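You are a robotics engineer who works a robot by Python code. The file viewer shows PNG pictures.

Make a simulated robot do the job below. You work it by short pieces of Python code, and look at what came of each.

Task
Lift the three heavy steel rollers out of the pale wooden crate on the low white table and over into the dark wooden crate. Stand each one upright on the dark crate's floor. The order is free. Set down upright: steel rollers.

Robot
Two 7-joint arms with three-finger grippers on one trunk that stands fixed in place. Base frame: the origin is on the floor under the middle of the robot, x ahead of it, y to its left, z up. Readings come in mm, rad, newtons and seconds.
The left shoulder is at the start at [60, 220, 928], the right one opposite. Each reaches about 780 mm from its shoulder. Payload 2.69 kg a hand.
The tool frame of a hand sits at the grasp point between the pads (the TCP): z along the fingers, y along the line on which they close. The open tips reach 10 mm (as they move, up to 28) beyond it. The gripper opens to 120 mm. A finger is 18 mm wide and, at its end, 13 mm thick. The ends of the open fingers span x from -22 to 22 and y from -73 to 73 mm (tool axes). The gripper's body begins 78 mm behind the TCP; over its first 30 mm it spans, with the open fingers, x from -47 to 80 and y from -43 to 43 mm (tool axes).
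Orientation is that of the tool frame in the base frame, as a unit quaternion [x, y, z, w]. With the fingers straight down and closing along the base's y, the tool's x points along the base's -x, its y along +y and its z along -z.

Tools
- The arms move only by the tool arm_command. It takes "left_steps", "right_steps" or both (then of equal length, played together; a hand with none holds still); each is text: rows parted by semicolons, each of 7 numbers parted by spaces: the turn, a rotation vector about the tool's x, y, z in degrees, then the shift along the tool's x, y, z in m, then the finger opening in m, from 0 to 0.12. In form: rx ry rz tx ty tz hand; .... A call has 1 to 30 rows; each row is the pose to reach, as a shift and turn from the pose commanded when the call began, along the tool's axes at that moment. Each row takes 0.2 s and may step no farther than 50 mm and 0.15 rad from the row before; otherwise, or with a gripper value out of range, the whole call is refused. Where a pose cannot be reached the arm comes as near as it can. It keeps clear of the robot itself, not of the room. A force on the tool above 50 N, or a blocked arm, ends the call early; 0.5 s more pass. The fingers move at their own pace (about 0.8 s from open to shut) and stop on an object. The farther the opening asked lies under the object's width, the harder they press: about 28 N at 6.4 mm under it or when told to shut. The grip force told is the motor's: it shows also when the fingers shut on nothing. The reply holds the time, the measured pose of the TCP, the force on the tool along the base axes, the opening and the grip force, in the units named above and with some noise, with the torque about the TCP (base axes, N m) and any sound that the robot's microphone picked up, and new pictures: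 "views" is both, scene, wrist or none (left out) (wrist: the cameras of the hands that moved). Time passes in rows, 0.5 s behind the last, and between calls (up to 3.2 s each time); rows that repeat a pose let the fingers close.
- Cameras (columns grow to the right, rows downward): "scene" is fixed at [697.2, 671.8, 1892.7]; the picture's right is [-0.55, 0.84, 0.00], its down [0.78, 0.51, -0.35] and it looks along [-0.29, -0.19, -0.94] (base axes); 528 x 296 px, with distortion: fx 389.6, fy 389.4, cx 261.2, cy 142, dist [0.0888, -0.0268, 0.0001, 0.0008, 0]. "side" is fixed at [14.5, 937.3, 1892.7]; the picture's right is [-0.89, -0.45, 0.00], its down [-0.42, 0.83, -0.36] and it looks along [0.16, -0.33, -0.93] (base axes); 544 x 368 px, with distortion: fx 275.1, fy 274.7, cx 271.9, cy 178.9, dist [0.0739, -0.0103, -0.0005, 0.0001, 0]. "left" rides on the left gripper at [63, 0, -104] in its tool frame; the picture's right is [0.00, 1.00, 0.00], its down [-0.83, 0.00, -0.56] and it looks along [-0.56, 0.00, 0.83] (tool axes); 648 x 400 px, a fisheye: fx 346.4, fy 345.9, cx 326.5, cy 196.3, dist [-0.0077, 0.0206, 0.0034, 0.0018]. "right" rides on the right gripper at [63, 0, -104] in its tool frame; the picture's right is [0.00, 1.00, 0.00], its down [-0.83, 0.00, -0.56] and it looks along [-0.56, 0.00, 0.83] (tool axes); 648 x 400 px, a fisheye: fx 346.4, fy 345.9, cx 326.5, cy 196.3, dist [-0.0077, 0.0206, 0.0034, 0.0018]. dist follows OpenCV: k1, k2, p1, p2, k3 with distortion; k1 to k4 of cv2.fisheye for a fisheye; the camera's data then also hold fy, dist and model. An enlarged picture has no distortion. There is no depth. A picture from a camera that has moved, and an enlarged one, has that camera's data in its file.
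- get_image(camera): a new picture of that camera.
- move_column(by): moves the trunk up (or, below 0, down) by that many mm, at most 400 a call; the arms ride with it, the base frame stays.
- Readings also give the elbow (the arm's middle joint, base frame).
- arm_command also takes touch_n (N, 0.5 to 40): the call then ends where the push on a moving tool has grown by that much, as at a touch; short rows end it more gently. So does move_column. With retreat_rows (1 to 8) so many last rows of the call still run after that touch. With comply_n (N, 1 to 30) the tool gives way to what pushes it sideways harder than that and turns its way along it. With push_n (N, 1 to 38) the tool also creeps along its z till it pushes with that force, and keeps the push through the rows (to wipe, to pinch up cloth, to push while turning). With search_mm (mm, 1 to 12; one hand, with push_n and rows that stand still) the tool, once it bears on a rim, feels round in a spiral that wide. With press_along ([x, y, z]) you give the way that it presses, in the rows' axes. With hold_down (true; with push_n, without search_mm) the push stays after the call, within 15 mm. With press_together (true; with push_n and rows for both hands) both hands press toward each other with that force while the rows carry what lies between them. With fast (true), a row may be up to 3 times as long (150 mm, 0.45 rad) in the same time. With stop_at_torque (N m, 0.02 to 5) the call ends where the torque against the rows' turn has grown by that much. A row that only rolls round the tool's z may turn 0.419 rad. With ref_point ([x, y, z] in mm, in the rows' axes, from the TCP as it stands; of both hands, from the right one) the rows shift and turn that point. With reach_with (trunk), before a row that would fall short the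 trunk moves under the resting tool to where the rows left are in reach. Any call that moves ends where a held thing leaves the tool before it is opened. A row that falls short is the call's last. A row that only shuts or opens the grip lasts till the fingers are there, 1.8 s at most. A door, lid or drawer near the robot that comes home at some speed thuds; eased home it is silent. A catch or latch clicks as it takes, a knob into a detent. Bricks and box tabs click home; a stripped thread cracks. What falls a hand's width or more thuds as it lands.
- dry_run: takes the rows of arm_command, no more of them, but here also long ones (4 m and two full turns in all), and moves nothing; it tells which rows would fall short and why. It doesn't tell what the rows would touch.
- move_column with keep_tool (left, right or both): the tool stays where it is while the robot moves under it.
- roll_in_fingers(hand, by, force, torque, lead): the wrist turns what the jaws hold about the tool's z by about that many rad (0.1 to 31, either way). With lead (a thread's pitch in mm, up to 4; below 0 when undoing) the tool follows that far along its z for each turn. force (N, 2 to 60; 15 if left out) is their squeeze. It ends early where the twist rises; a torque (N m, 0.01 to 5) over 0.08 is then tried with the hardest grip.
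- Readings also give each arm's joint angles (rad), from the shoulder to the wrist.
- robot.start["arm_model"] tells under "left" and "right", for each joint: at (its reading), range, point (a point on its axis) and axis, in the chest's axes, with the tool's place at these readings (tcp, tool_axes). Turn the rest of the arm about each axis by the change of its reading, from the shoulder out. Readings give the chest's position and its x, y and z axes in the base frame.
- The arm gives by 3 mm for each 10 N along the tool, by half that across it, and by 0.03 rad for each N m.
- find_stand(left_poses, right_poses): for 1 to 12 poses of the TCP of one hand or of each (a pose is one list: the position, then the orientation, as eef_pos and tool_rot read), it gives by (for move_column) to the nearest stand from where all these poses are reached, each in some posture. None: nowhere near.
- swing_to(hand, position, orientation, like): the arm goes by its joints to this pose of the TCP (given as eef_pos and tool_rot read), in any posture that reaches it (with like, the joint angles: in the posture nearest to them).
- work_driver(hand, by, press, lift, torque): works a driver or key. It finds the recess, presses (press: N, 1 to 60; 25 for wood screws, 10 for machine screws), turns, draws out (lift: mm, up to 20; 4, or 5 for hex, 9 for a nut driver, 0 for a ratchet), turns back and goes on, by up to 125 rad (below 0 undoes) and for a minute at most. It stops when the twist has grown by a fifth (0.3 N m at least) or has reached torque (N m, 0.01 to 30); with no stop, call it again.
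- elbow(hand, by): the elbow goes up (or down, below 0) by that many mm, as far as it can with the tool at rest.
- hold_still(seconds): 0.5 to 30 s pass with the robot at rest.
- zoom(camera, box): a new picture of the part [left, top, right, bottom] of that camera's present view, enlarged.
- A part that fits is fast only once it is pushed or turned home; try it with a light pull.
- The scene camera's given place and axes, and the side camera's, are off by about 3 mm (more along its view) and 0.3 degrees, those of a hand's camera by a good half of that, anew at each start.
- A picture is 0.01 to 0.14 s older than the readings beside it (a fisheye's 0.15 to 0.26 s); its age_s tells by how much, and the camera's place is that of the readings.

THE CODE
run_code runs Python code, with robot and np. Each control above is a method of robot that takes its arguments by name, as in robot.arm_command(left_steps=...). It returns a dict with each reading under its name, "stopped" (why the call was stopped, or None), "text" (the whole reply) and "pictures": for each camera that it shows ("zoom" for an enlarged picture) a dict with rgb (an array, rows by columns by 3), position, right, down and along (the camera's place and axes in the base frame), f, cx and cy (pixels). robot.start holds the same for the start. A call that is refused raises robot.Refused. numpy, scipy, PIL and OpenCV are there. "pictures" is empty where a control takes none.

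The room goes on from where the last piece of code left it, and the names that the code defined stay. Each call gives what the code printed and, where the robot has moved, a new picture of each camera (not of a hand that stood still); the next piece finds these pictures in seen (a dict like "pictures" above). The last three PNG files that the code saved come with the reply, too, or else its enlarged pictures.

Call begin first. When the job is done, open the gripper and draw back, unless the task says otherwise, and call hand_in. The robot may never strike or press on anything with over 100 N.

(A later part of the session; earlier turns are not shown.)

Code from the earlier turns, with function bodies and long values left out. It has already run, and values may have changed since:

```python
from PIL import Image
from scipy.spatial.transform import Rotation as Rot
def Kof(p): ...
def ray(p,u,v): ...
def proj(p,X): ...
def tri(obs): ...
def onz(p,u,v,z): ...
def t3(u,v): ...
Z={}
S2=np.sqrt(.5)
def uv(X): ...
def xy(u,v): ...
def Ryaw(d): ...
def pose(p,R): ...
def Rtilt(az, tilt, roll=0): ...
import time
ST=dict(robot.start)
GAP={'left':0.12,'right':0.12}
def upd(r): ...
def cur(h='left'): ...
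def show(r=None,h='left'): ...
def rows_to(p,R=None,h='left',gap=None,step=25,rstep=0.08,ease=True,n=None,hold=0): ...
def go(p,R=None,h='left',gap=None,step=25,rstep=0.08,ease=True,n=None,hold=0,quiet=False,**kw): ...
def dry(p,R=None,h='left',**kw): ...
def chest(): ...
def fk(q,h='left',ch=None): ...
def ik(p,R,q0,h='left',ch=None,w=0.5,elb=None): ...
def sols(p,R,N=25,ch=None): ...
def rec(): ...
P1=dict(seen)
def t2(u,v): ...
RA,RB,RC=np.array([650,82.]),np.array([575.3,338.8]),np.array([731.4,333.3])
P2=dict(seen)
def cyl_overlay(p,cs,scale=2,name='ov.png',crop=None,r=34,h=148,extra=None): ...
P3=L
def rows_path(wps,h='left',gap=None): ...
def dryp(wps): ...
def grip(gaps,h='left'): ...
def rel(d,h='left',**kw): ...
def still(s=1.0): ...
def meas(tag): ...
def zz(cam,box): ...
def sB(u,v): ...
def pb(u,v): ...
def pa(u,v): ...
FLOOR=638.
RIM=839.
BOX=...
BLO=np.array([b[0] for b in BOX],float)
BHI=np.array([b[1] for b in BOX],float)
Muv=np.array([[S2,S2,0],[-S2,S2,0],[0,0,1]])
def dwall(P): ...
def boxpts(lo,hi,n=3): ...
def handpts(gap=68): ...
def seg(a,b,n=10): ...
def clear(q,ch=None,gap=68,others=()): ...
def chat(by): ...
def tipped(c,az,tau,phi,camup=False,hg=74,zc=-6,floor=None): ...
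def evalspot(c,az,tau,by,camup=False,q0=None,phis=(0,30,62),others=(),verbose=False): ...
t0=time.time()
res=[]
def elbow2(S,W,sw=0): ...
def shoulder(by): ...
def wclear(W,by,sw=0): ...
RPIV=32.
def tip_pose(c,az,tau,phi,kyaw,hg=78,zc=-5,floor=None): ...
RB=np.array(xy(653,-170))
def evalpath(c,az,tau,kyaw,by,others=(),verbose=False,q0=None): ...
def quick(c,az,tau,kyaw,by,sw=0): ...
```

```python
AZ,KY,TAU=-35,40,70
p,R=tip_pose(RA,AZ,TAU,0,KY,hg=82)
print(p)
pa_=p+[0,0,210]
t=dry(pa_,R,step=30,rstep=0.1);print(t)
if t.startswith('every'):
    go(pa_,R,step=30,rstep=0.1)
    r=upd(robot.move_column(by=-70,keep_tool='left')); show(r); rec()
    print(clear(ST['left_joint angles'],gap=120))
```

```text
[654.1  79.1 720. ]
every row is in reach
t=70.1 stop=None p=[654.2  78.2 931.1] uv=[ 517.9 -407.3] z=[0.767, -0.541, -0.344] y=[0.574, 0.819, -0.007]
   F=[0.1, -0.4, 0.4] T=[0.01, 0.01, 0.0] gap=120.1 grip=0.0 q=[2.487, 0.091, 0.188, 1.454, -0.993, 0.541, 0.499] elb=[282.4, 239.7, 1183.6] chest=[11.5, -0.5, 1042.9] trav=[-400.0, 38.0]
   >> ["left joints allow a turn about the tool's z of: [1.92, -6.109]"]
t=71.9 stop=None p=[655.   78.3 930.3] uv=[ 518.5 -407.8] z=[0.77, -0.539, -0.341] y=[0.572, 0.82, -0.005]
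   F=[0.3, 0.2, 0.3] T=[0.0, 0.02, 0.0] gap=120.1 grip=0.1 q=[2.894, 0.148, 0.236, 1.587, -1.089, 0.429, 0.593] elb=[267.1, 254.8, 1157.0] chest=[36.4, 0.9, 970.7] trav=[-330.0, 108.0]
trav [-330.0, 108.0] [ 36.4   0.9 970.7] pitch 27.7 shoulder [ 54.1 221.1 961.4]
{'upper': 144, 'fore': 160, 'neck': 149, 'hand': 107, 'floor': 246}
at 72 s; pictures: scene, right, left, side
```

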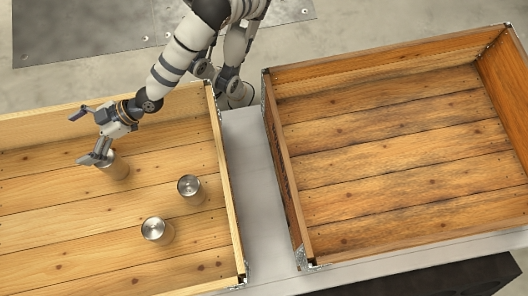

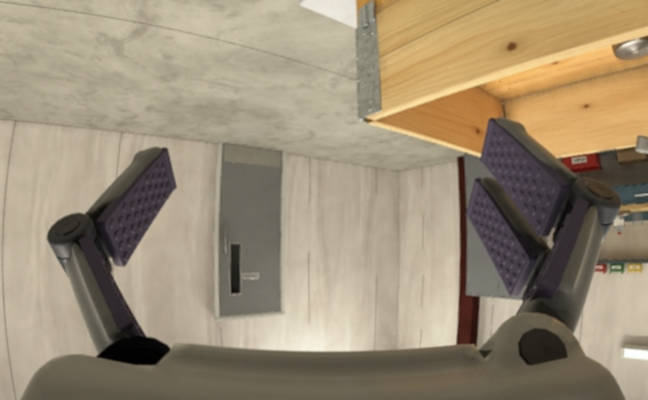

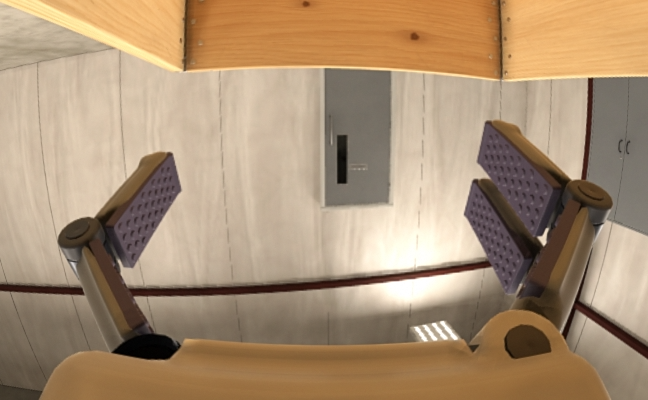

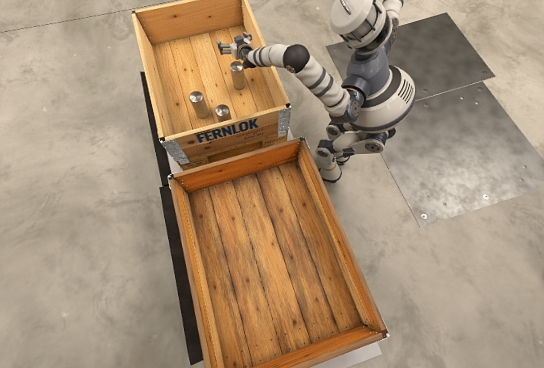

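```python
SP={'S3':xy(745,290),'S2':xy(680,440),'S1':xy(530,500)}
PL={}
for nm,azs,oth in [('S3',range(30,70,5),[]),('S2',range(60,110,5),['S3']),('S1',range(95,150,5),['S3','S2'])]:
    c=SP[nm]
    best=sorted([(min(quick(c,az,70,k,30,sw=-20),quick(c,az,70,k,30,sw=-30))-0.2*abs(k-20),az,k) for az in azs for k in range(0,45,5)],reverse=True)
    print(nm,[(int(b[0]),*b[1:]) for b in best[:6]]); b=best[0]; PL[nm]=b[1:]
    evalpath(c,b[1],70,b[2],30,[SP[o] for o in oth],True,q0=np.array([2.7,0.3,-1,1.8,1,0.8,0]))
def Rcar(az,phi=90,pitch=0): 
    return Rot.from_euler('z',az,degrees=True)*Rot.from_euler('y',-pitch,degrees=True)*Rot.from_euler('x',-phi,degrees=True)*Rtilt(0,TAU)
def cyc(c,az,ky,S,azS,kS):
    w=[tip_pose(c,az,TAU,ph,ky,hg=82) for ph in (0,30,60)]
    p1=w[-1][0]; a1=az+ky
    w+=[(p1+[0,0,60],Rcar(a1,90,3)),(np.array([*p1[:2],935]),Rcar(a1,90,3))]
    p2,R2=tip_pose(S,azS,TAU,60,kS,hg=82); a2=azS+kS
    sh=np.array([54,220.]); r1=p1[:2]-sh; r2=p2[:2]-sh
    for s in (.25,.5,.75,1):
        th=(1-s)*np.arctan2(r1[1],r1[0])+s*np.arctan2(r2[1],r2[0]); rr=(1-s)*np.linalg.norm(r1)+s*np.linalg.norm(r2)
        w.append((np.array([*(sh+rr*np.array([np.cos(th),np.sin(th)])),935]),Rcar((1-s)*a1+s*a2,90,3)))
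    w.append((p2+[0,0,60],Rcar(a2,90,3)))
    w+=[tip_pose(S,azS,TAU,ph,kS,hg=82) for ph in (60,30,0)]
    w.append((w[-1][0]+[0,0,180],w[-1][1]))
    return w
for nm in SP: print(nm,dryp(cyc(RA,AZ,KY,SP[nm],*PL[nm])))
```

```text
S3 [(72, 40, 35), (72, 40, 30), (71, 35, 40), (70, 35, 35), (70, 40, 25), (69, 45, 20)]
    0 [2.96, 1.11, -0.87, 1.59, -0.69, 0.96, 0.23] {'upper': 108, 'fore': 100, 'neck': 129, 'hand': 103, 'floor': 30} wrist [543.6 307.6] 791.0 0.1
    20 [2.96, 1.11, -0.88, 1.58, -0.57, 0.95, 0.59] {'upper': 108, 'fore': 101, 'neck': 135, 'hand': 130, 'floor': 31} wrist [544.6 313.9] 793.0 0.1
    40 [2.96, 1.17, -0.88, 1.58, -0.47, 1.03, 0.89] {'upper': 103, 'fore': 88, 'neck': 123, 'hand': 129, 'floor': 23} wrist [532.5 320.5] 776.0 0.1
    62 [2.86, 1.28, -0.78, 1.55, -0.39, 1.19, 1.19] {'upper': 88, 'fore': 66, 'neck': 103, 'hand': 132, 'floor': 4} wrist [512.5 325.1] 738.0 0.1
S2 [(62, 85, 35), (62, 80, 40), (62, 90, 30), (62, 95, 25), (59, 75, 40), (59, 80, 35)]
    0 [2.96, 1.08, -0.92, 1.67, 0.21, 0.93, 0.01] {'upper': 111, 'fore': 90, 'neck': 116, 'hand': 179, 'floor': 30, 'roll': 70} wrist [525.1 310.1] 791.0 0.1
    20 [2.96, 1.08, -0.94, 1.67, 0.32, 0.95, 0.37] {'upper': 111, 'fore': 88, 'neck': 112, 'hand': 172, 'floor': 31, 'roll': 91} wrist [521.3 315.2] 793.0 0.1
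    40 [2.96, 1.13, -0.92, 1.7, 0.41, 1.08, 0.7] {'upper': 107, 'fore': 76, 'neck': 99, 'hand': 140, 'floor': 23, 'roll': 95} wrist [508.1 311.4] 776.0 0.1
    62 [2.87, 1.24, -0.79, 1.7, 0.46, 1.31, 1.05] {'upper': 93, 'fore': 57, 'neck': 81, 'hand': 114, 'floor': 4, 'roll': 102} wrist [490.8 300.4] 738.0 0.1
S1 [(42, 120, 40), (42, 135, 20), (42, 140, 15), (42, 130, 25), (41, 125, 35), (41, 125, 30)]
    0 [2.96, 1.04, -1.0, 1.87, 0.8, 1.02, 0.02] {'upper': 115, 'fore': 58, 'neck': 68, 'hand': 84, 'floor': 30, 'roll': 73} wrist [477.7 304.8] 791.0 0.1
    20 [2.96, 1.03, -1.01, 1.86, 0.97, 1.04, 0.35] {'upper': 115, 'fore': 59, 'neck': 69, 'hand': 63, 'floor': 31, 'roll': 99} wrist [478.4 306. ] 793.0 0.1
    40 [2.96, 1.09, -0.95, 1.86, 1.09, 1.19, 0.69] {'upper': 110, 'fore': 55, 'neck': 66, 'hand': 41, 'floor': 23, 'roll': 102} wrist [476.5 294.2] 776.0 0.1
    62 [2.81, 1.2, -0.73, 1.81, 1.19, 1.4, 1.09] {'upper': 95, 'fore': 51, 'neck': 55, 'hand': 28, 'floor': 4, 'roll': 106} wrist [475.4 274.2] 738.0 0.1
S3 every row is in reach
S2 every row is in reach
S1 left hand would fall short: row 9, 10, 11, 12 (row 9: joint 6 at its end (1 is at the shoulder); short by 133.0 mm and 3.491 rad; another posture of the arm reaches the last pose; with reach_with the robot looks for a place from which the rows are in reach)
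at 72 s; pictures: scene, side
```

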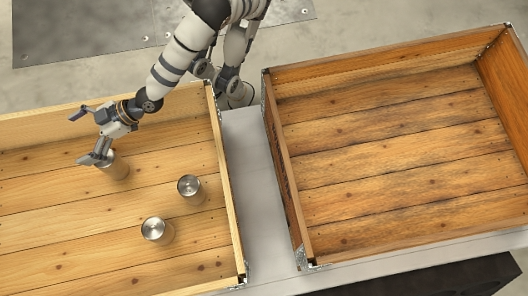

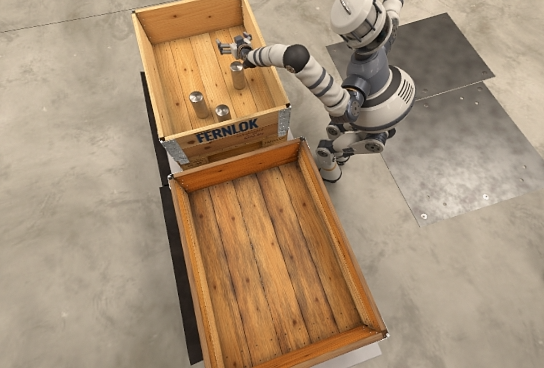

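```python
OTH=[RB,RC]
def cl(gap=None): 
    c=clear(ST['left_joint angles'],gap=gap or ST['left_finger_gap'],others=OTH); print('   clear',c); return c
p,R=tip_pose(RA,AZ,TAU,0,KY,hg=82)
go(p+[0,0,110],R,step=20); cl()
go(p+[0,0,75],R,step=15,touch_n=5); cl()
L=robot.get_image(camera='left')['pictures']['left'];LA1=L
cyl_overlay(L,[[*RA,784]],scale=2,r=34,h=146,extra=[cur()[0]])
```

```text
t=73.8 stop=None p=[652.4  80.7 829.3] uv=[ 518.4 -404.3] z=[0.772, -0.538, -0.338] y=[0.573, 0.82, 0.002]
   F=[0.0, 0.1, -0.2] T=[0.01, 0.03, 0.05] gap=120.1 grip=0.1 q=[2.674, 0.075, 0.152, 1.59, -0.843, 0.654, 0.333] elb=[306.6, 238.7, 1106.2] chest=[36.4, 0.9, 970.7] trav=[-330.0, 108.0]
   >> ["left joints allow a turn about the tool's z of: [1.745, -6.109]"]
   clear {'upper': 139, 'fore': 88, 'neck': 91, 'hand': 65, 'floor': 144, 'roll': 124}
t=75.6 stop=None p=[655.8  77.5 795.9] uv=[ 518.5 -408.9] z=[0.766, -0.54, -0.348] y=[0.575, 0.818, -0.002]
   F=[-1.0, -0.4, 0.5] T=[0.01, -0.03, -0.01] gap=120.1 grip=0.0 q=[2.581, 0.061, 0.148, 1.541, -0.819, 0.682, 0.302] elb=[318.6, 234.5, 1082.4] chest=[36.4, 0.9, 970.7] trav=[-330.0, 108.0]
   >> ["left joints allow a turn about the tool's z of: [1.571, -6.109]"]
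   clear {'upper': 136, 'fore': 75, 'neck': 79, 'hand': 65, 'floor': 111, 'roll': 115}
at 76 s; pictures: scene, left, side, ov.png
```

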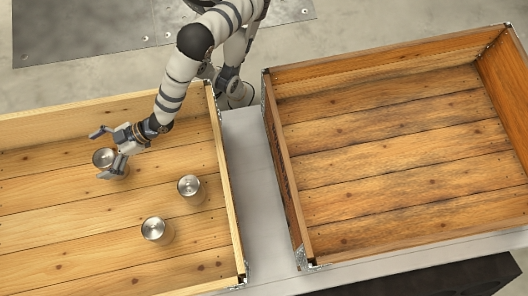

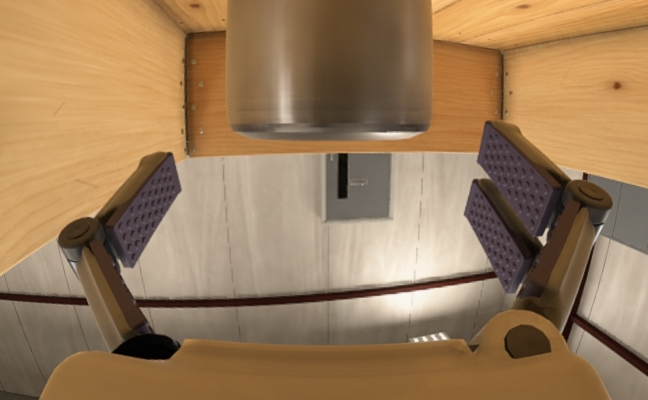

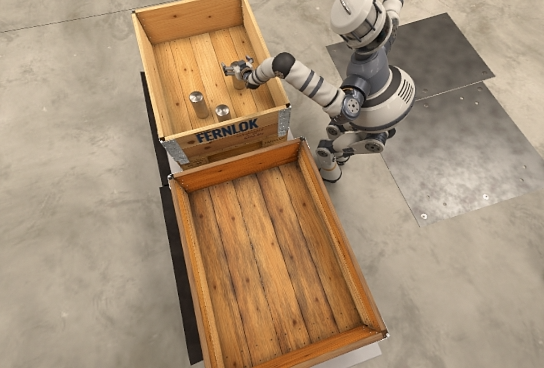

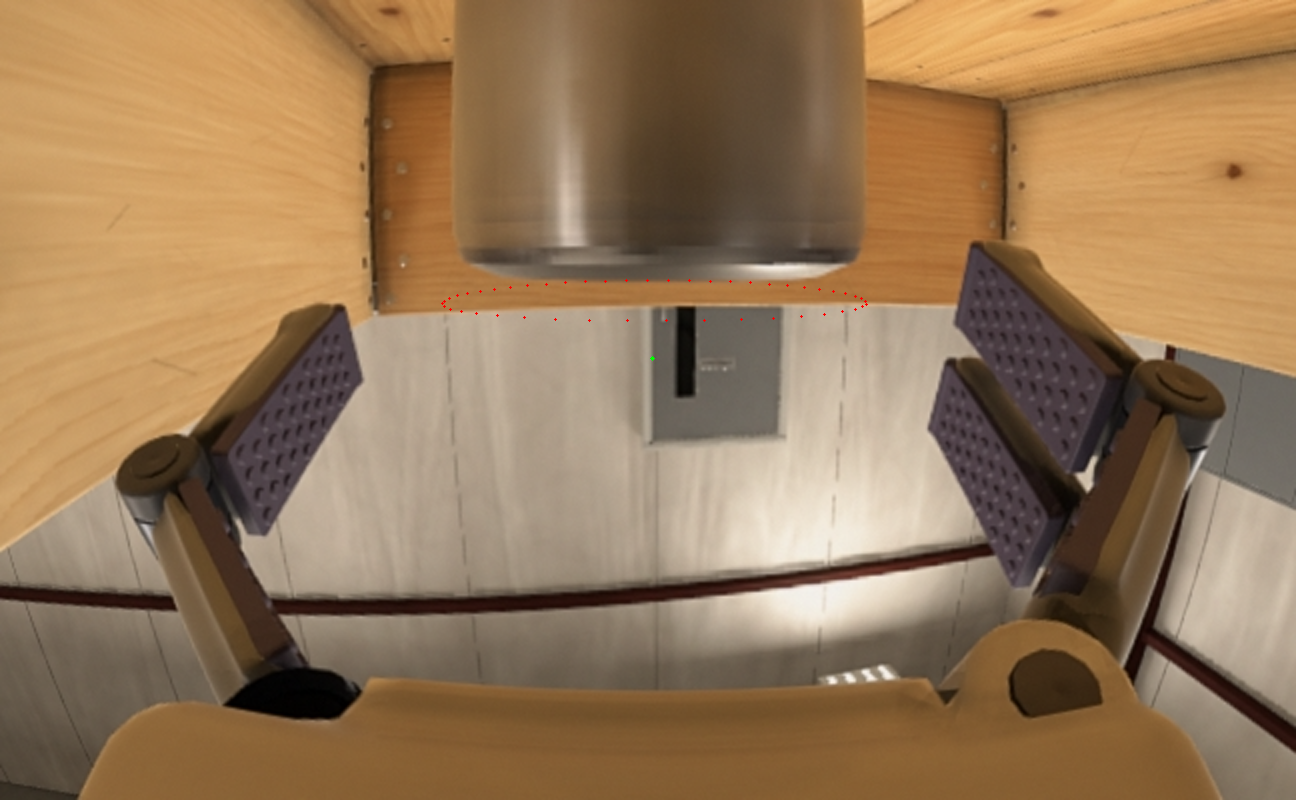

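```python
print(tri([pa(124,973),(P3,354.5,134.3)]))
print(tri([pa(10,998),(P3,311.7,134.3)]))
print(tri([(P2['left'],348,168),(P3,354.5,134.3),pa(124,973)]))
print(tri([(P2['left'],306.5,174),(P3,311.7,134.3),pa(10,998)]))
print(tri([(P1['left'],*t2(716,453)),(P3,311.7,134.3)]))
# roller C's foot and top from the close view
cyl_overlay(P3,[[*RC,780]],scale=4,r=34,h=148,crop=[120,20,270,220],name='o1.png')
cyl_overlay(Z['C'],[[*RC,780]],scale=2,r=34,h=148,name='o2.png')
```

```text
(array([711.6, 523.7, 637.6]), [1.2, 1.2])
(array([749. , 486.3, 637.4]), [0.7, 0.7])
(array([711.7, 523.6, 637.1]), [0.5, 1.1, 1.4])
(array([749.3, 485.9, 636.6]), [1.0, 0.8, 1.0])
(array([751.2, 488.8, 633.2]), [1.7, 1.7])
at 76 s; pictures: o1.png, o2.png
```

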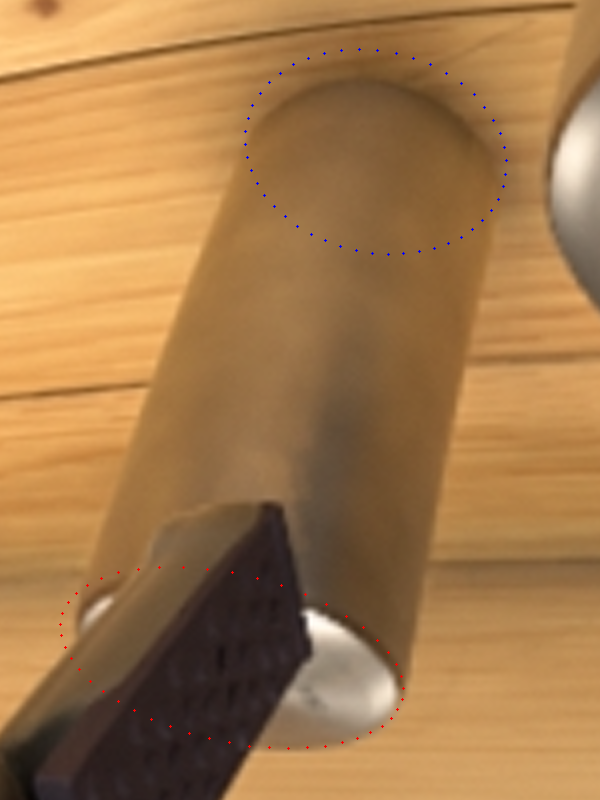

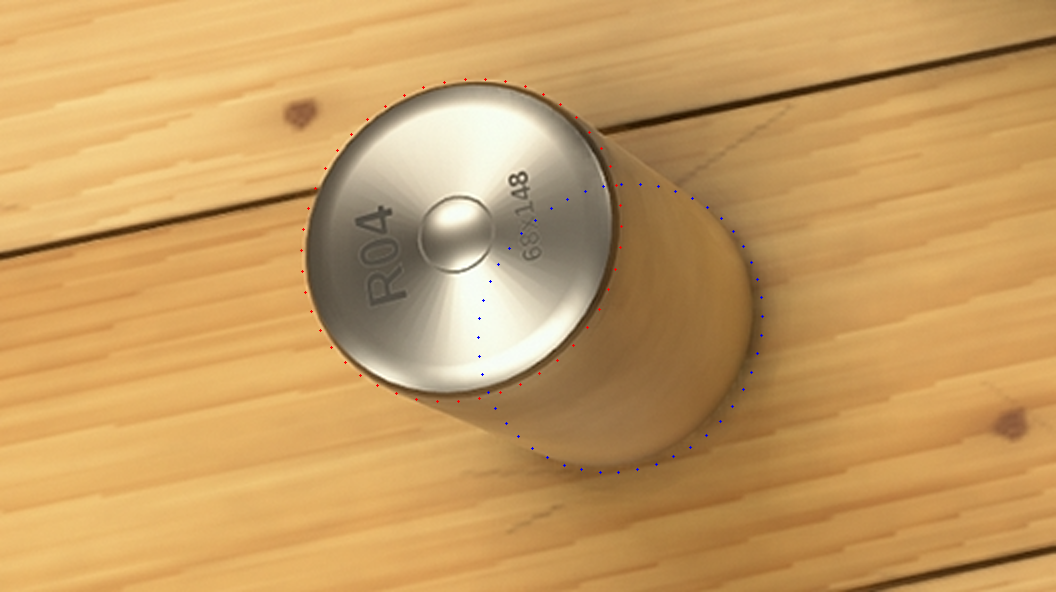

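```python
FLOOR=635.
def tip_pose(c,az,tau,phi,kyaw,hg=81,zc=-5,floor=None):
    floor=FLOOR if floor is None else floor
    R0=Rtilt(az,tau); y=R0.apply([0,1,0]); f=np.array([np.cos(np.radians(az)),np.sin(np.radians(az)),0])
    p0=np.array([c[0],c[1],floor+hg])-zc*f
    piv=np.array([c[0],c[1],floor+4])+30*y
    Rz=Rot.from_euler('z',kyaw*np.sin(np.radians(phi))/np.sin(np.radians(62)),degrees=True)
    Rr=Rz*Rot.from_rotvec(np.cross([0,0,1],y)*np.radians(phi))
    return piv+4*np.radians(phi)*Rz.apply(y)+Rr.apply(p0-piv),Rr*R0
RA=np.array([652.5,80])
p,R=tip_pose(RA,AZ,TAU,0,KY)
go(p+[0,0,35],R,step=12,touch_n=5); cl()
if not ST['stopped']: go(p,R,step=12,touch_n=5); cl()
L=robot.get_image(camera='left')['pictures']['left'];LA2=L
cyl_overlay(L,[[*RA,781]],scale=2,r=34,h=146,extra=[cur()[0]])
def szoom(name='sz.png',cam='scene',w=120,c=None):
    s=robot.get_image(camera=cam)['pictures'][cam]
    if c is None: c=cur()[0]-cur()[1].apply([0,0,70])
    u,v=proj(s,c)[0]; H,W=s['rgb'].shape[:2]; h=w*H/W
    u=np.clip(u,w/2,W-w/2);v=np.clip(v,h/2,H-h/2)
    z=robot.zoom(camera=cam,box=[int(u-w/2),int(v-h/2),int(u+w/2),int(v+h/2)])['pictures']['zoom']
    Image.fromarray(z['rgb']).resize((z['rgb'].shape[1]*2,z['rgb'].shape[0]*2),Image.LANCZOS).save(name); return z
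szoom(w=180);
```

```text
t=78.0 stop=None p=[656.   78.  750.5] uv=[ 519.  -408.7] z=[0.77, -0.538, -0.343] y=[0.572, 0.82, 0.0]
   F=[-0.1, 0.6, 0.7] T=[0.02, 0.0, -0.01] gap=120.1 grip=0.0 q=[2.452, 0.047, 0.138, 1.475, -0.78, 0.745, 0.246] elb=[333.1, 231.5, 1045.1] chest=[36.4, 0.9, 970.7] trav=[-330.0, 108.0]
   >> ["left joints allow a turn about the tool's z of: [1.571, -6.283]"]
   clear {'upper': 129, 'fore': 59, 'neck': 74, 'hand': 65, 'floor': 69, 'roll': 103}
t=80.0 stop=None p=[656.8  77.1 717.3] uv=[ 518.9 -409.9] z=[0.77, -0.538, -0.343] y=[0.572, 0.82, 0.0]
   F=[-0.3, 0.3, 0.3] T=[-0.01, 0.03, -0.01] gap=120.1 grip=0.0 q=[2.347, 0.04, 0.134, 1.401, -0.77, 0.773, 0.223] elb=[342.3, 228.9, 1018.4] chest=[36.4, 0.9, 970.7] trav=[-330.0, 108.0]
   >> ["left joints allow a turn about the tool's z of: [1.571, -6.283]"]
   clear {'upper': 112, 'fore': 49, 'neck': 74, 'hand': 66, 'floor': 34, 'roll': 96}
at 80 s; pictures: scene, left, side, ov.png, sz.png
```

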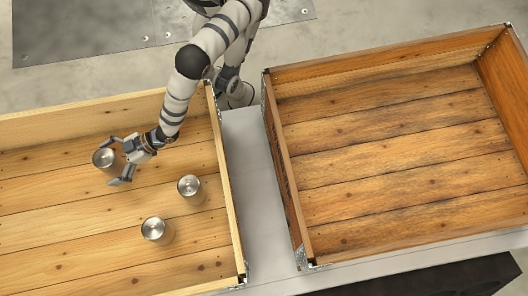

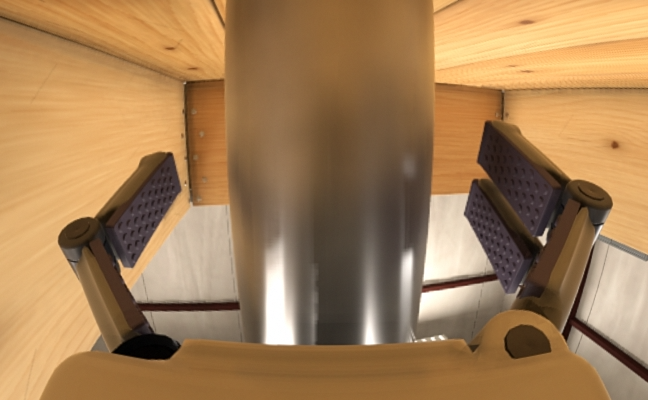

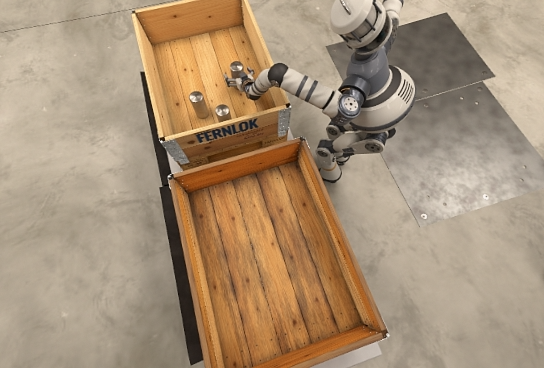

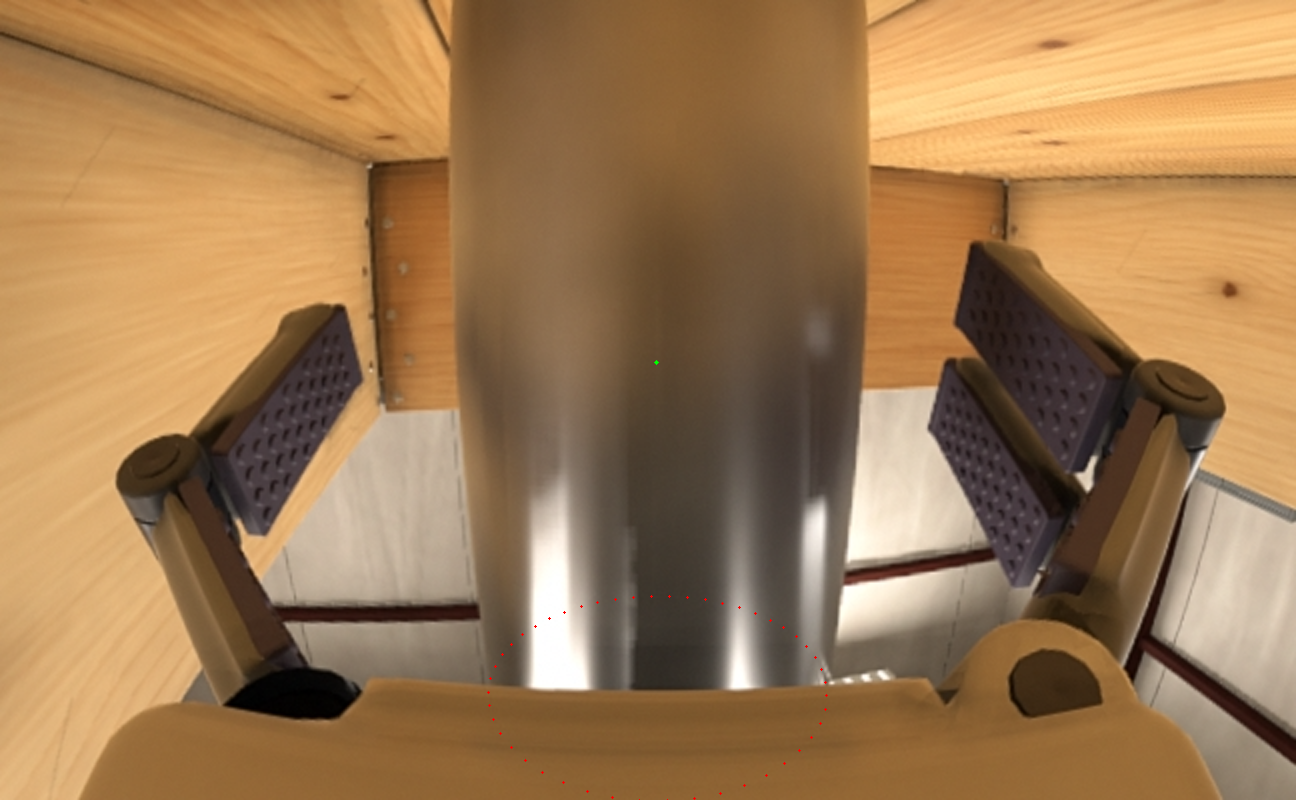

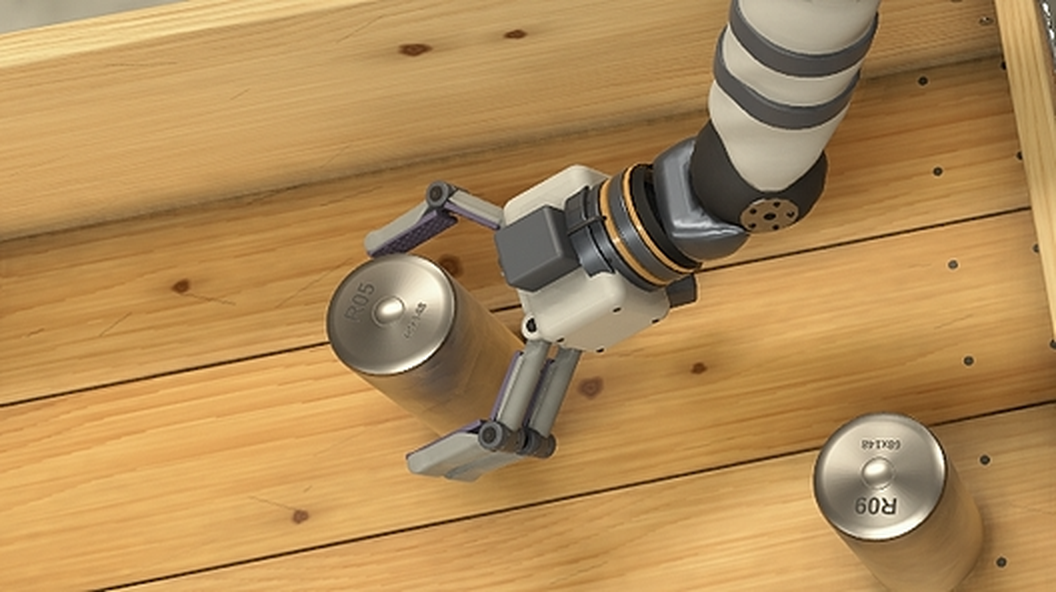

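```python
W=41.0
CMD=[None,None]
def cmd_rows(wps,gap=None):
    p0,R0=CMD; gap=GAP['left'] if gap is None else gap
    return '; '.join(' '.join(f'{a:.5f}' for a in [*np.degrees((R0.inv()*R).as_rotvec()),*(R0.inv().apply(np.array(p,float)-p0)/1000),gap]) for p,R in wps)
def cmd_go(wps,gap=None,**kw):
    r=upd(robot.arm_command(left_steps=cmd_rows(wps,gap),**kw))
    if gap is not None: GAP['left']=gap
    extra=[l for l in r['text'].split('\n') if not l.startswith(('t:','left_','right_','trunk travel','chest ','left joints allow'))]
    if extra: print('   >>',extra)
    if r['stopped']: CMD[:]=cur()
    else: CMD[:]=[np.array(wps[-1][0],float),wps[-1][1]]
    return r
def interp(a,b,n,ease=False):
    s=np.arange(1,n+1)/n
    if ease: s=(1-np.cos(np.pi*s))/2
    rv=(a[1].inv()*b[1]).as_rotvec()
    return [(a[0]+(b[0]-a[0])*t,a[1]*Rot.from_rotvec(rv*t)) for t in s]
def line(tag=''):
    p,R=cur();F=np.array(ST['left_contact_force']);T=np.array(ST['left_wrist_torque'])
    y=R.apply([0,1,0]); ph=np.degrees(np.arcsin(-y[2])); c=clear(ST['left_joint angles'],gap=ST['left_finger_gap'],others=OTH)
    print(f"{tag} phi={ph:.1f} p={p} sag={p-CMD[0]} rot={np.degrees((R*CMD[1].inv()).magnitude()):.1f} F={F} T={T.round(2).tolist()} gap={ST['left_finger_gap']} g={ST['left_finger_force']} cl={list(c.values())}")
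    return c
def ftarget(phi,ax=18.): return -min(W,ax/max(np.cos(np.radians(phi)),1e-3))
class Tip:
    def __init__(s,c,az,ky,hg=81,zc=-5,floor=None): s.c,s.az,s.ky,s.hg,s.zc,s.floor=c,az,ky,hg,zc,floor; s.off=np.zeros(3); s.phi=0
    def nom(s,phi): return tip_pose(s.c,s.az,TAU,phi,s.ky,s.hg,s.zc,s.floor)
    def step(s,phi,ft=None):
        F=np.array(ST['left_contact_force']); ft=ftarget(phi) if ft is None else ft
        s.off+=np.array([0.07*F[0],0.07*F[1],np.clip(0.15*(F[2]-ft),-2.5,2.5)])
        p,R=s.nom(phi); tgt=(p+s.off,R)
        n=max(2,int(np.ceil(abs(phi-s.phi)/1.5)))
        r=cmd_go(interp(CMD,tgt,n)+[tgt]*3); s.phi=phi
        c=line(f'[{phi:.0f} off={s.off}]')
        return not r['stopped'] and ST['left_finger_gap']<72 and min(v for k,v in c.items() if k!='floor')>10
grip([0.1,0.085,0.075,0.069,0.062,0.05,0,0,0])
CMD[:]=cur()
T=Tip(RA,AZ,KY); T.off=CMD[0]-T.nom(0)[0]
for ph in [0,0,3,6,10,15,20,25,30,35]:
    if not T.step(ph): break
szoom(w=180);
```

```text
t=83.0 stop=None p=[656.3  78.3 716.3] uv=[ 519.4 -408.7] z=[0.773, -0.539, -0.335] y=[0.573, 0.82, 0.003]
   F=[0.9, 3.1, 0.8] T=[0.33, -0.22, 0.49] gap=66.5 grip=27.2 q=[2.346, 0.04, 0.133, 1.403, -0.761, 0.782, 0.215] elb=[340.1, 229.5, 1015.8] chest=[36.4, 1.1, 970.7] trav=[-330.0, 108.0]
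   >> ["left joints allow a turn about the tool's z of: [1.571, -6.283]"]
[0 off=[-0.2  1.4  2.8]] phi=-0.1 p=[656.3  78.1 716.2] sag=[-0.1 -0.4 -2.6] rot=0.5 F=[ 1.4  3.5 -4.8] T=[-0.02, -0.08, -0.1] gap=66.5 g=27.4 cl=[113, 50, 75, 84, 35, 96]
[0 off=[-0.1  1.6  4.8]] phi=-0.1 p=[656.3  78.  716.2] sag=[-0.2 -0.8 -4.6] rot=0.8 F=[ 3.3  3.2 -9.7] T=[0.21, -0.23, 0.31] gap=66.5 g=27.0 cl=[112, 50, 75, 84, 34, 95]
[3 off=[0.1 1.9 6. ]] phi=2.4 p=[661.   80.8 717.1] sag=[ 0.9 -1.3 -6.4] rot=0.8 F=[ -3.   -0.6 -20.3] T=[0.35, -0.22, 0.06] gap=66.5 g=27.2 cl=[112, 49, 73, 83, 34, 97]
[6 off=[-0.1  1.8  5.7]] phi=5.5 p=[664.9  82.9 720.9] sag=[ 1.8 -2.5 -3.5] rot=0.7 F=[ -3.    0.3 -18.8] T=[0.35, -0.3, 0.06] gap=66.5 g=26.7 cl=[112, 52, 76, 84, 35, 95]
[10 off=[-0.3  1.8  5.6]] phi=9.4 p=[668.2  89.2 721.2] sag=[ 1.4 -1.2 -4.5] rot=0.7 F=[  0.2  -0.2 -18.4] T=[0.38, -0.31, -0.01] gap=66.5 g=26.8 cl=[112, 52, 75, 84, 36, 96]
[15 off=[-0.3  1.8  5.7]] phi=14.1 p=[673.3  95.5 723.7] sag=[ 2.5 -1.6 -3.1] rot=0.9 F=[  2.3   1.  -15. ] T=[0.36, -0.27, -0.01] gap=66.5 g=27.2 cl=[111, 52, 76, 86, 35, 95]
[20 off=[-0.1  1.9  6.3]] phi=19.2 p=[676.4 103.2 722.8] sag=[ 2.3 -1.2 -5.1] rot=0.8 F=[  2.4   2.2 -18.3] T=[0.37, -0.31, -0.04] gap=66.5 g=26.7 cl=[111, 49, 76, 88, 35, 95]
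[25 off=[0.  2.  6.5]] phi=24.5 p=[679.4 112.2 724.6] sag=[ 2.9  0.1 -3.4] rot=0.7 F=[  1.4   1.3 -21.4] T=[0.29, -0.31, -0.01] gap=66.5 g=26.8 cl=[112, 45, 77, 89, 36, 91]
[30 off=[0.1 2.1 6.4]] phi=29.5 p=[679.5 120.4 723.2] sag=[ 1.7  0.5 -3.9] rot=0.6 F=[  2.4   4.6 -23.3] T=[0.4, -0.29, -0.07] gap=66.5 g=27.3 cl=[111, 41, 76, 87, 37, 84]
[35 off=[0.3 2.5 6.2]] phi=34.5 p=[679.7 128.6 723.3] sag=[ 1.3  0.6 -2.2] rot=0.7 F=[  1.7   3.5 -24.7] T=[0.28, -0.29, 0.02] gap=66.5 g=27.1 cl=[109, 35, 75, 86, 33, 76]
at 96 s; pictures: scene, left, side, sz.png
```

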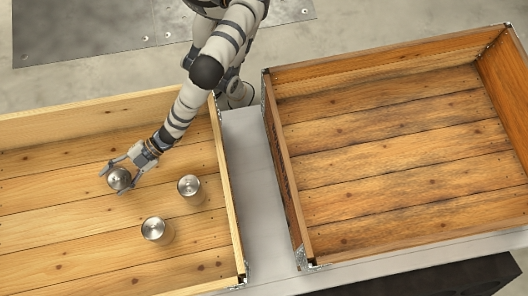

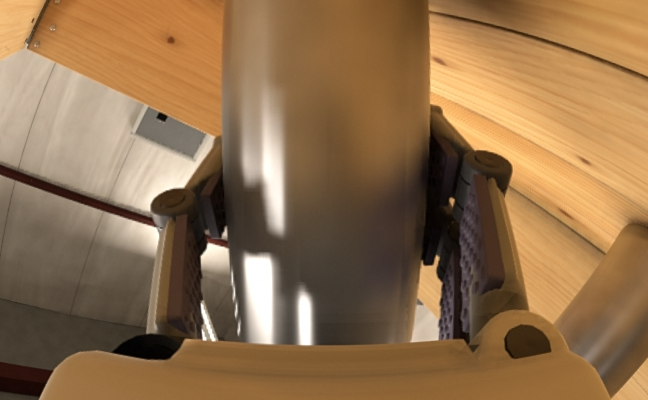

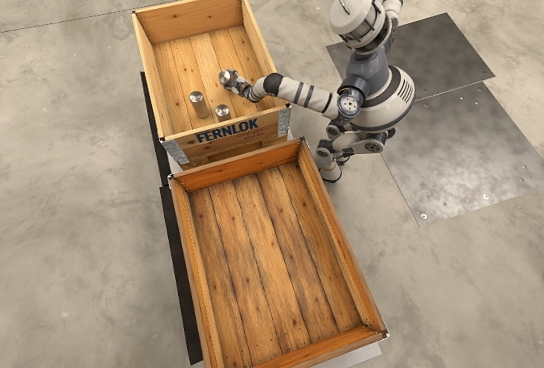

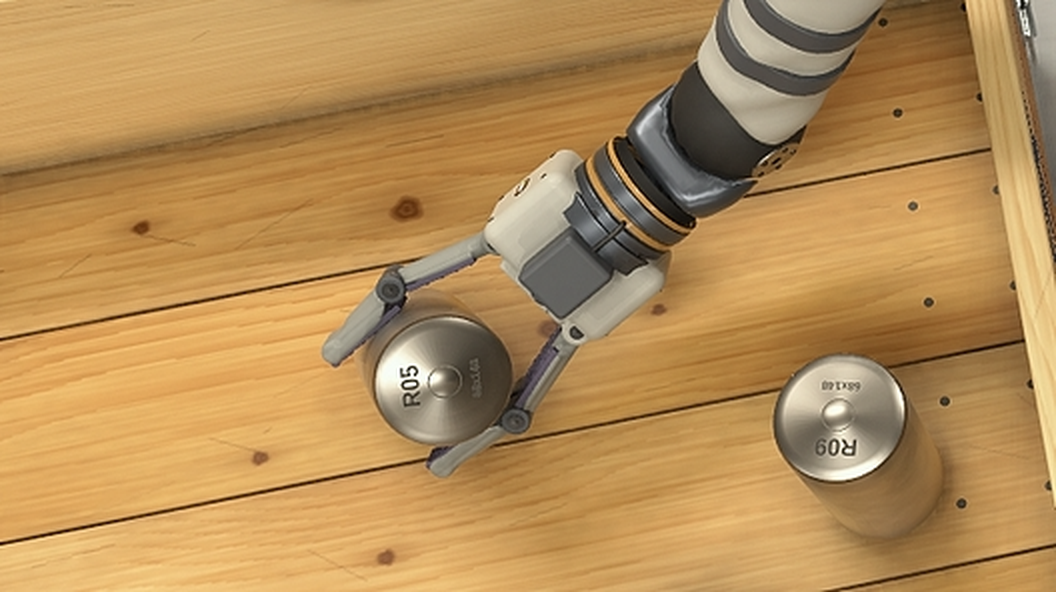

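```python
show()
for ph in [40,44,48,52]:
    if not T.step(ph): break
show()
szoom(w=180);szoom('sz2.png','side',w=110);
```

```text
t=96.4 stop=None p=[679.7 128.6 723.3] uv=[ 571.6 -389.7] z=[0.895, -0.341, -0.288] y=[0.129, 0.815, -0.566]
   F=[1.7, 3.5, -24.7] T=[0.28, -0.29, 0.02] gap=66.5 grip=27.1 q=[2.311, 0.197, 0.311, 1.428, -0.469, 0.761, 0.487] elb=[341.9, 270.0, 1007.7] chest=[38.6, -0.0, 970.5] trav=[-330.0, 108.0]
[40 off=[0.4 2.7 6. ]] phi=39.7 p=[679.6 137.1 719. ] sag=[ 1.5  1.2 -4.3] rot=0.6 F=[  0.7   4.9 -23.2] T=[0.19, -0.17, -0.04] gap=66.5 g=26.7 cl=[106, 27, 75, 85, 29, 69]
[44 off=[0.5 3.  6.3]] phi=43.7 p=[678.5 143.2 718.4] sag=[ 1.2  1.  -3.1] rot=0.7 F=[  1.4   5.  -25.4] T=[0.21, -0.24, -0.05] gap=66.5 g=27.1 cl=[103, 20, 74, 85, 25, 64]
[48 off=[0.6 3.4 6.5]] phi=47.9 p=[676.3 149.9 715.3] sag=[ 0.1  1.6 -4.1] rot=0.6 F=[  2.1   3.5 -25.6] T=[0.06, -0.21, 0.04] gap=66.5 g=26.3 cl=[98, 13, 73, 85, 21, 60]
[52 off=[0.7 3.6 7.1]] phi=51.8 p=[674.9 156.4 710.4] sag=[ 0.1  2.3 -6.7] rot=0.7 F=[  0.1   3.4 -27.2] T=[0.1, -0.19, -0.03] gap=66.5 g=26.7 cl=[92, 5, 72, 85, 17, 58]
t=101.8 stop=None p=[674.9 156.4 710.4] uv=[ 587.8 -366.6] z=[0.939, -0.263, -0.222] y=[-0.013, 0.618, -0.786]
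   F=[0.1, 3.4, -27.2] T=[0.1, -0.19, -0.03] gap=66.5 grip=26.7 q=[2.225, 0.298, 0.414, 1.442, -0.429, 0.871, 0.639] elb=[334.7, 295.5, 982.9] chest=[38.8, 0.1, 970.5] trav=[-330.0, 108.0]
at 102 s; pictures: scene, left, side, sz.png, sz2.png
```

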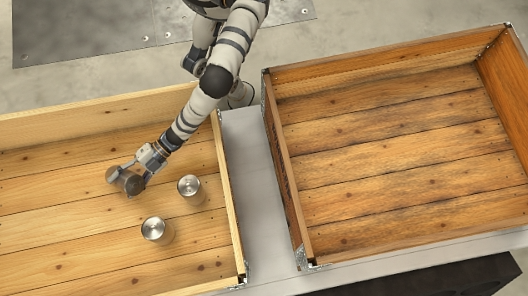

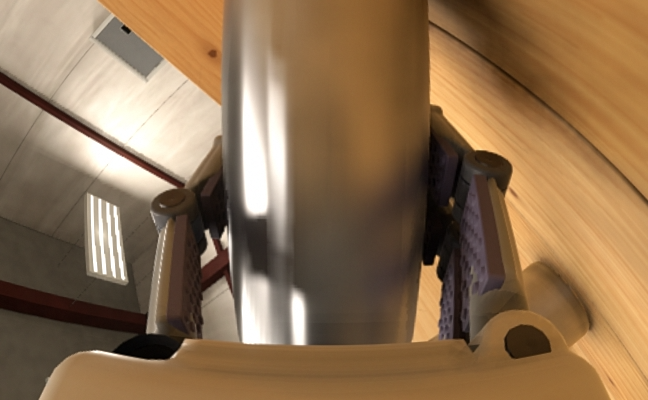

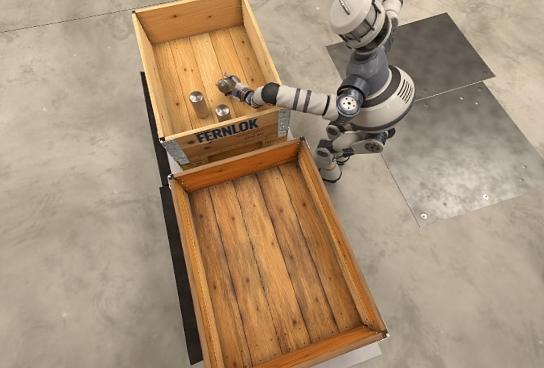

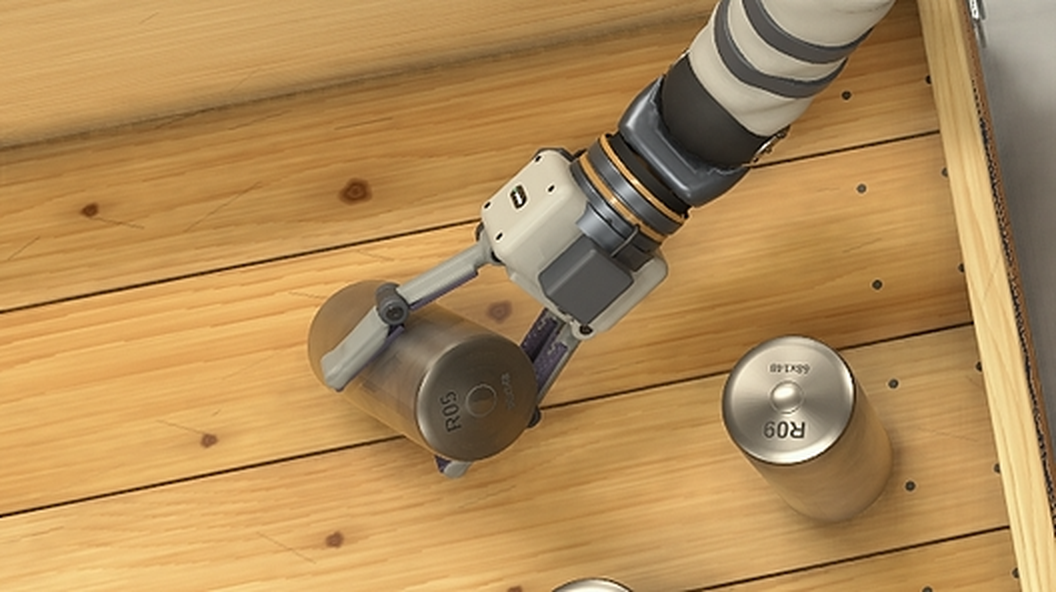

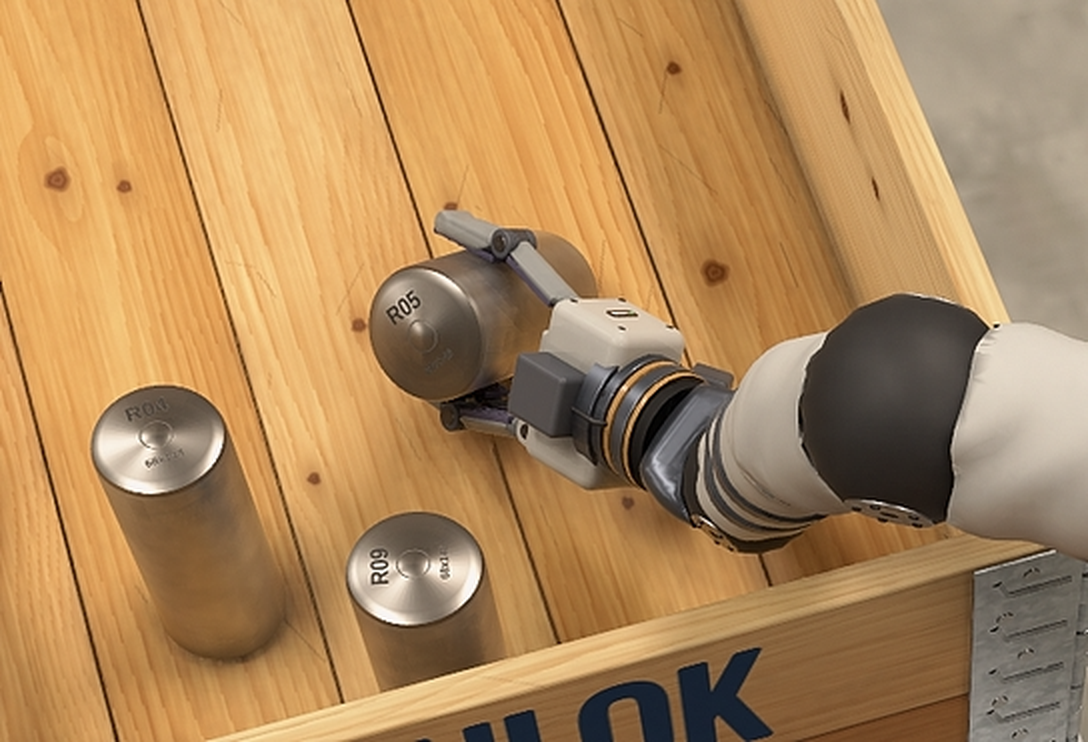

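```python
q=np.array(ST['left_joint angles']); t,M,pts=fk(q)
Etop=elbow2(pts[1],pts[5]); print('top',Etop,'now',pts[3])
r=upd(robot.elbow(hand='left',by=12)); show(r); line()
```

```text
top [ 346.1  214.5 1001.4] now [338.5 295.  982.4]
t=102.9 stop=None p=[674.4 156.8 710.2] uv=[ 587.7 -366. ] z=[0.939, -0.265, -0.217] y=[-0.01, 0.613, -0.79]
   F=[-0.4, 9.0, -28.1] T=[-0.12, -0.36, -0.2] gap=66.5 grip=27.6 q=[2.243, 0.251, 0.342, 1.442, -0.417, 0.899, 0.714] elb=[339.2, 284.1, 987.7] chest=[38.0, 2.7, 969.8] trav=[-330.0, 108.0]
 phi=52.2 p=[674.4 156.8 710.2] sag=[-0.4  2.7 -6.9] rot=0.6 F=[ -0.4   9.  -28.1] T=[-0.12, -0.36, -0.2] gap=66.5 g=27.6 cl=[95, 7, 68, 87, 15, 54]
at 103 s; pictures: scene, side
```

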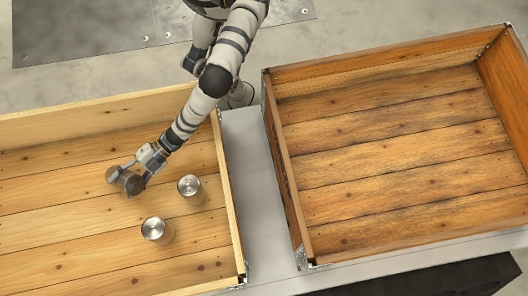

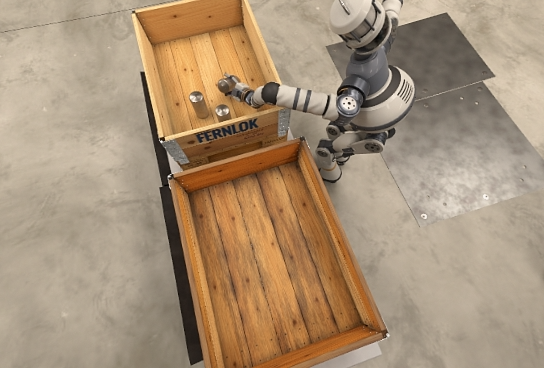

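```python
r=upd(robot.elbow(hand='left',by=20)); show(r); line()
r=upd(robot.hold_still(seconds=1)); show(r); line()
```

```text
t=104.0 stop=None p=[677.  153.9 712. ] uv=[ 587.5 -369.9] z=[0.939, -0.263, -0.222] y=[-0.013, 0.618, -0.786]
   F=[0.6, 3.6, -29.6] T=[0.14, -0.14, -0.04] gap=66.5 grip=26.5 q=[2.225, 0.127, 0.194, 1.401, -0.37, 0.939, 0.862] elb=[340.7, 253.0, 996.4] chest=[36.7, 0.8, 979.6] trav=[-342.0, 96.0]
 phi=51.8 p=[677.  153.9 712. ] sag=[ 2.2 -0.2 -5.1] rot=0.7 F=[  0.6   3.6 -29.6] T=[0.14, -0.14, -0.04] gap=66.5 g=26.5 cl=[101, 23, 72, 85, 17, 58]
t=105.0 stop=None p=[677.  153.9 712. ] uv=[ 587.5 -369.9] z=[0.94, -0.261, -0.221] y=[-0.014, 0.617, -0.787]
   F=[-0.2, 2.9, -29.5] T=[0.12, -0.18, -0.04] gap=66.5 grip=26.7 q=[2.225, 0.126, 0.192, 1.401, -0.365, 0.939, 0.86] elb=[340.7, 253.0, 996.4] chest=[36.6, 0.9, 979.6] trav=[-342.0, 96.0]
 phi=51.9 p=[677.  153.9 712. ] sag=[ 2.2 -0.2 -5.1] rot=0.7 F=[ -0.2   2.9 -29.5] T=[0.12, -0.18, -0.04] gap=66.5 g=26.7 cl=[101, 23, 72, 86, 16, 57]
at 105 s; pictures: scene, side
```

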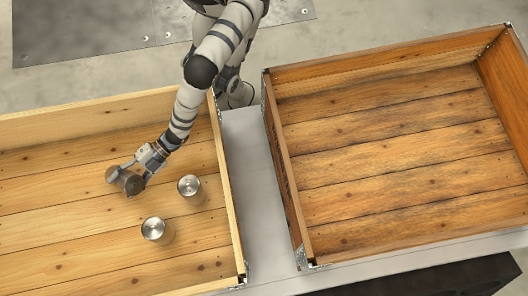

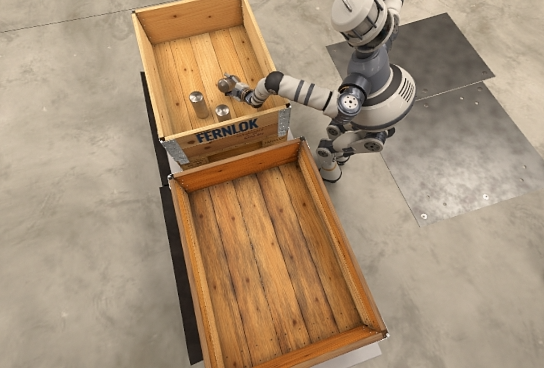

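```python
for ph in [55,58,61,62,62]:
    if not T.step(ph,ft=ftarget(ph,19.5)): break
show()
szoom(w=140);szoom('sz2.png','side',w=90);
```

```text
[55 off=[0.7 3.8 7.8]] phi=54.5 p=[674.3 156.8 709.1] sag=[ 0.7 -1.5 -6.4] rot=0.9 F=[  0.8   2.6 -32.3] T=[0.18, -0.2, -0.01] gap=66.0 g=26.6 cl=[99, 18, 69, 85, 14, 57]
[58 off=[0.7 4.  8.4]] phi=57.6 p=[673.5 161.9 706.5] sag=[ 1.2 -0.4 -7.2] rot=0.9 F=[ -0.2   2.8 -35.2] T=[0.24, -0.22, -0.04] gap=66.0 g=26.8 cl=[95, 13, 67, 85, 12, 56]
[61 off=[0.7 4.2 9.2]] phi=60.5 p=[672.7 164.  703.1] sag=[ 1.9 -2.1 -8.7] rot=1.1 F=[  0.3  -0.3 -37.7] T=[0.31, -0.18, -0.03] gap=66.0 g=26.6 cl=[91, 9, 65, 85, 9, 55]
t=108.2 stop=None p=[672.7 164.  703.1] uv=[ 591.6 -359.7] z=[0.957, -0.224, -0.184] y=[-0.053, 0.49, -0.87]
   F=[0.3, -0.3, -37.7] T=[0.31, -0.18, -0.03] gap=66.0 grip=26.6 q=[2.178, 0.175, 0.248, 1.403, -0.353, 1.005, 0.934] elb=[341.5, 262.6, 984.1] chest=[37.1, 0.8, 979.6] trav=[-342.0, 96.0]
at 108 s; pictures: scene, left, side, sz.png, sz2.png
```

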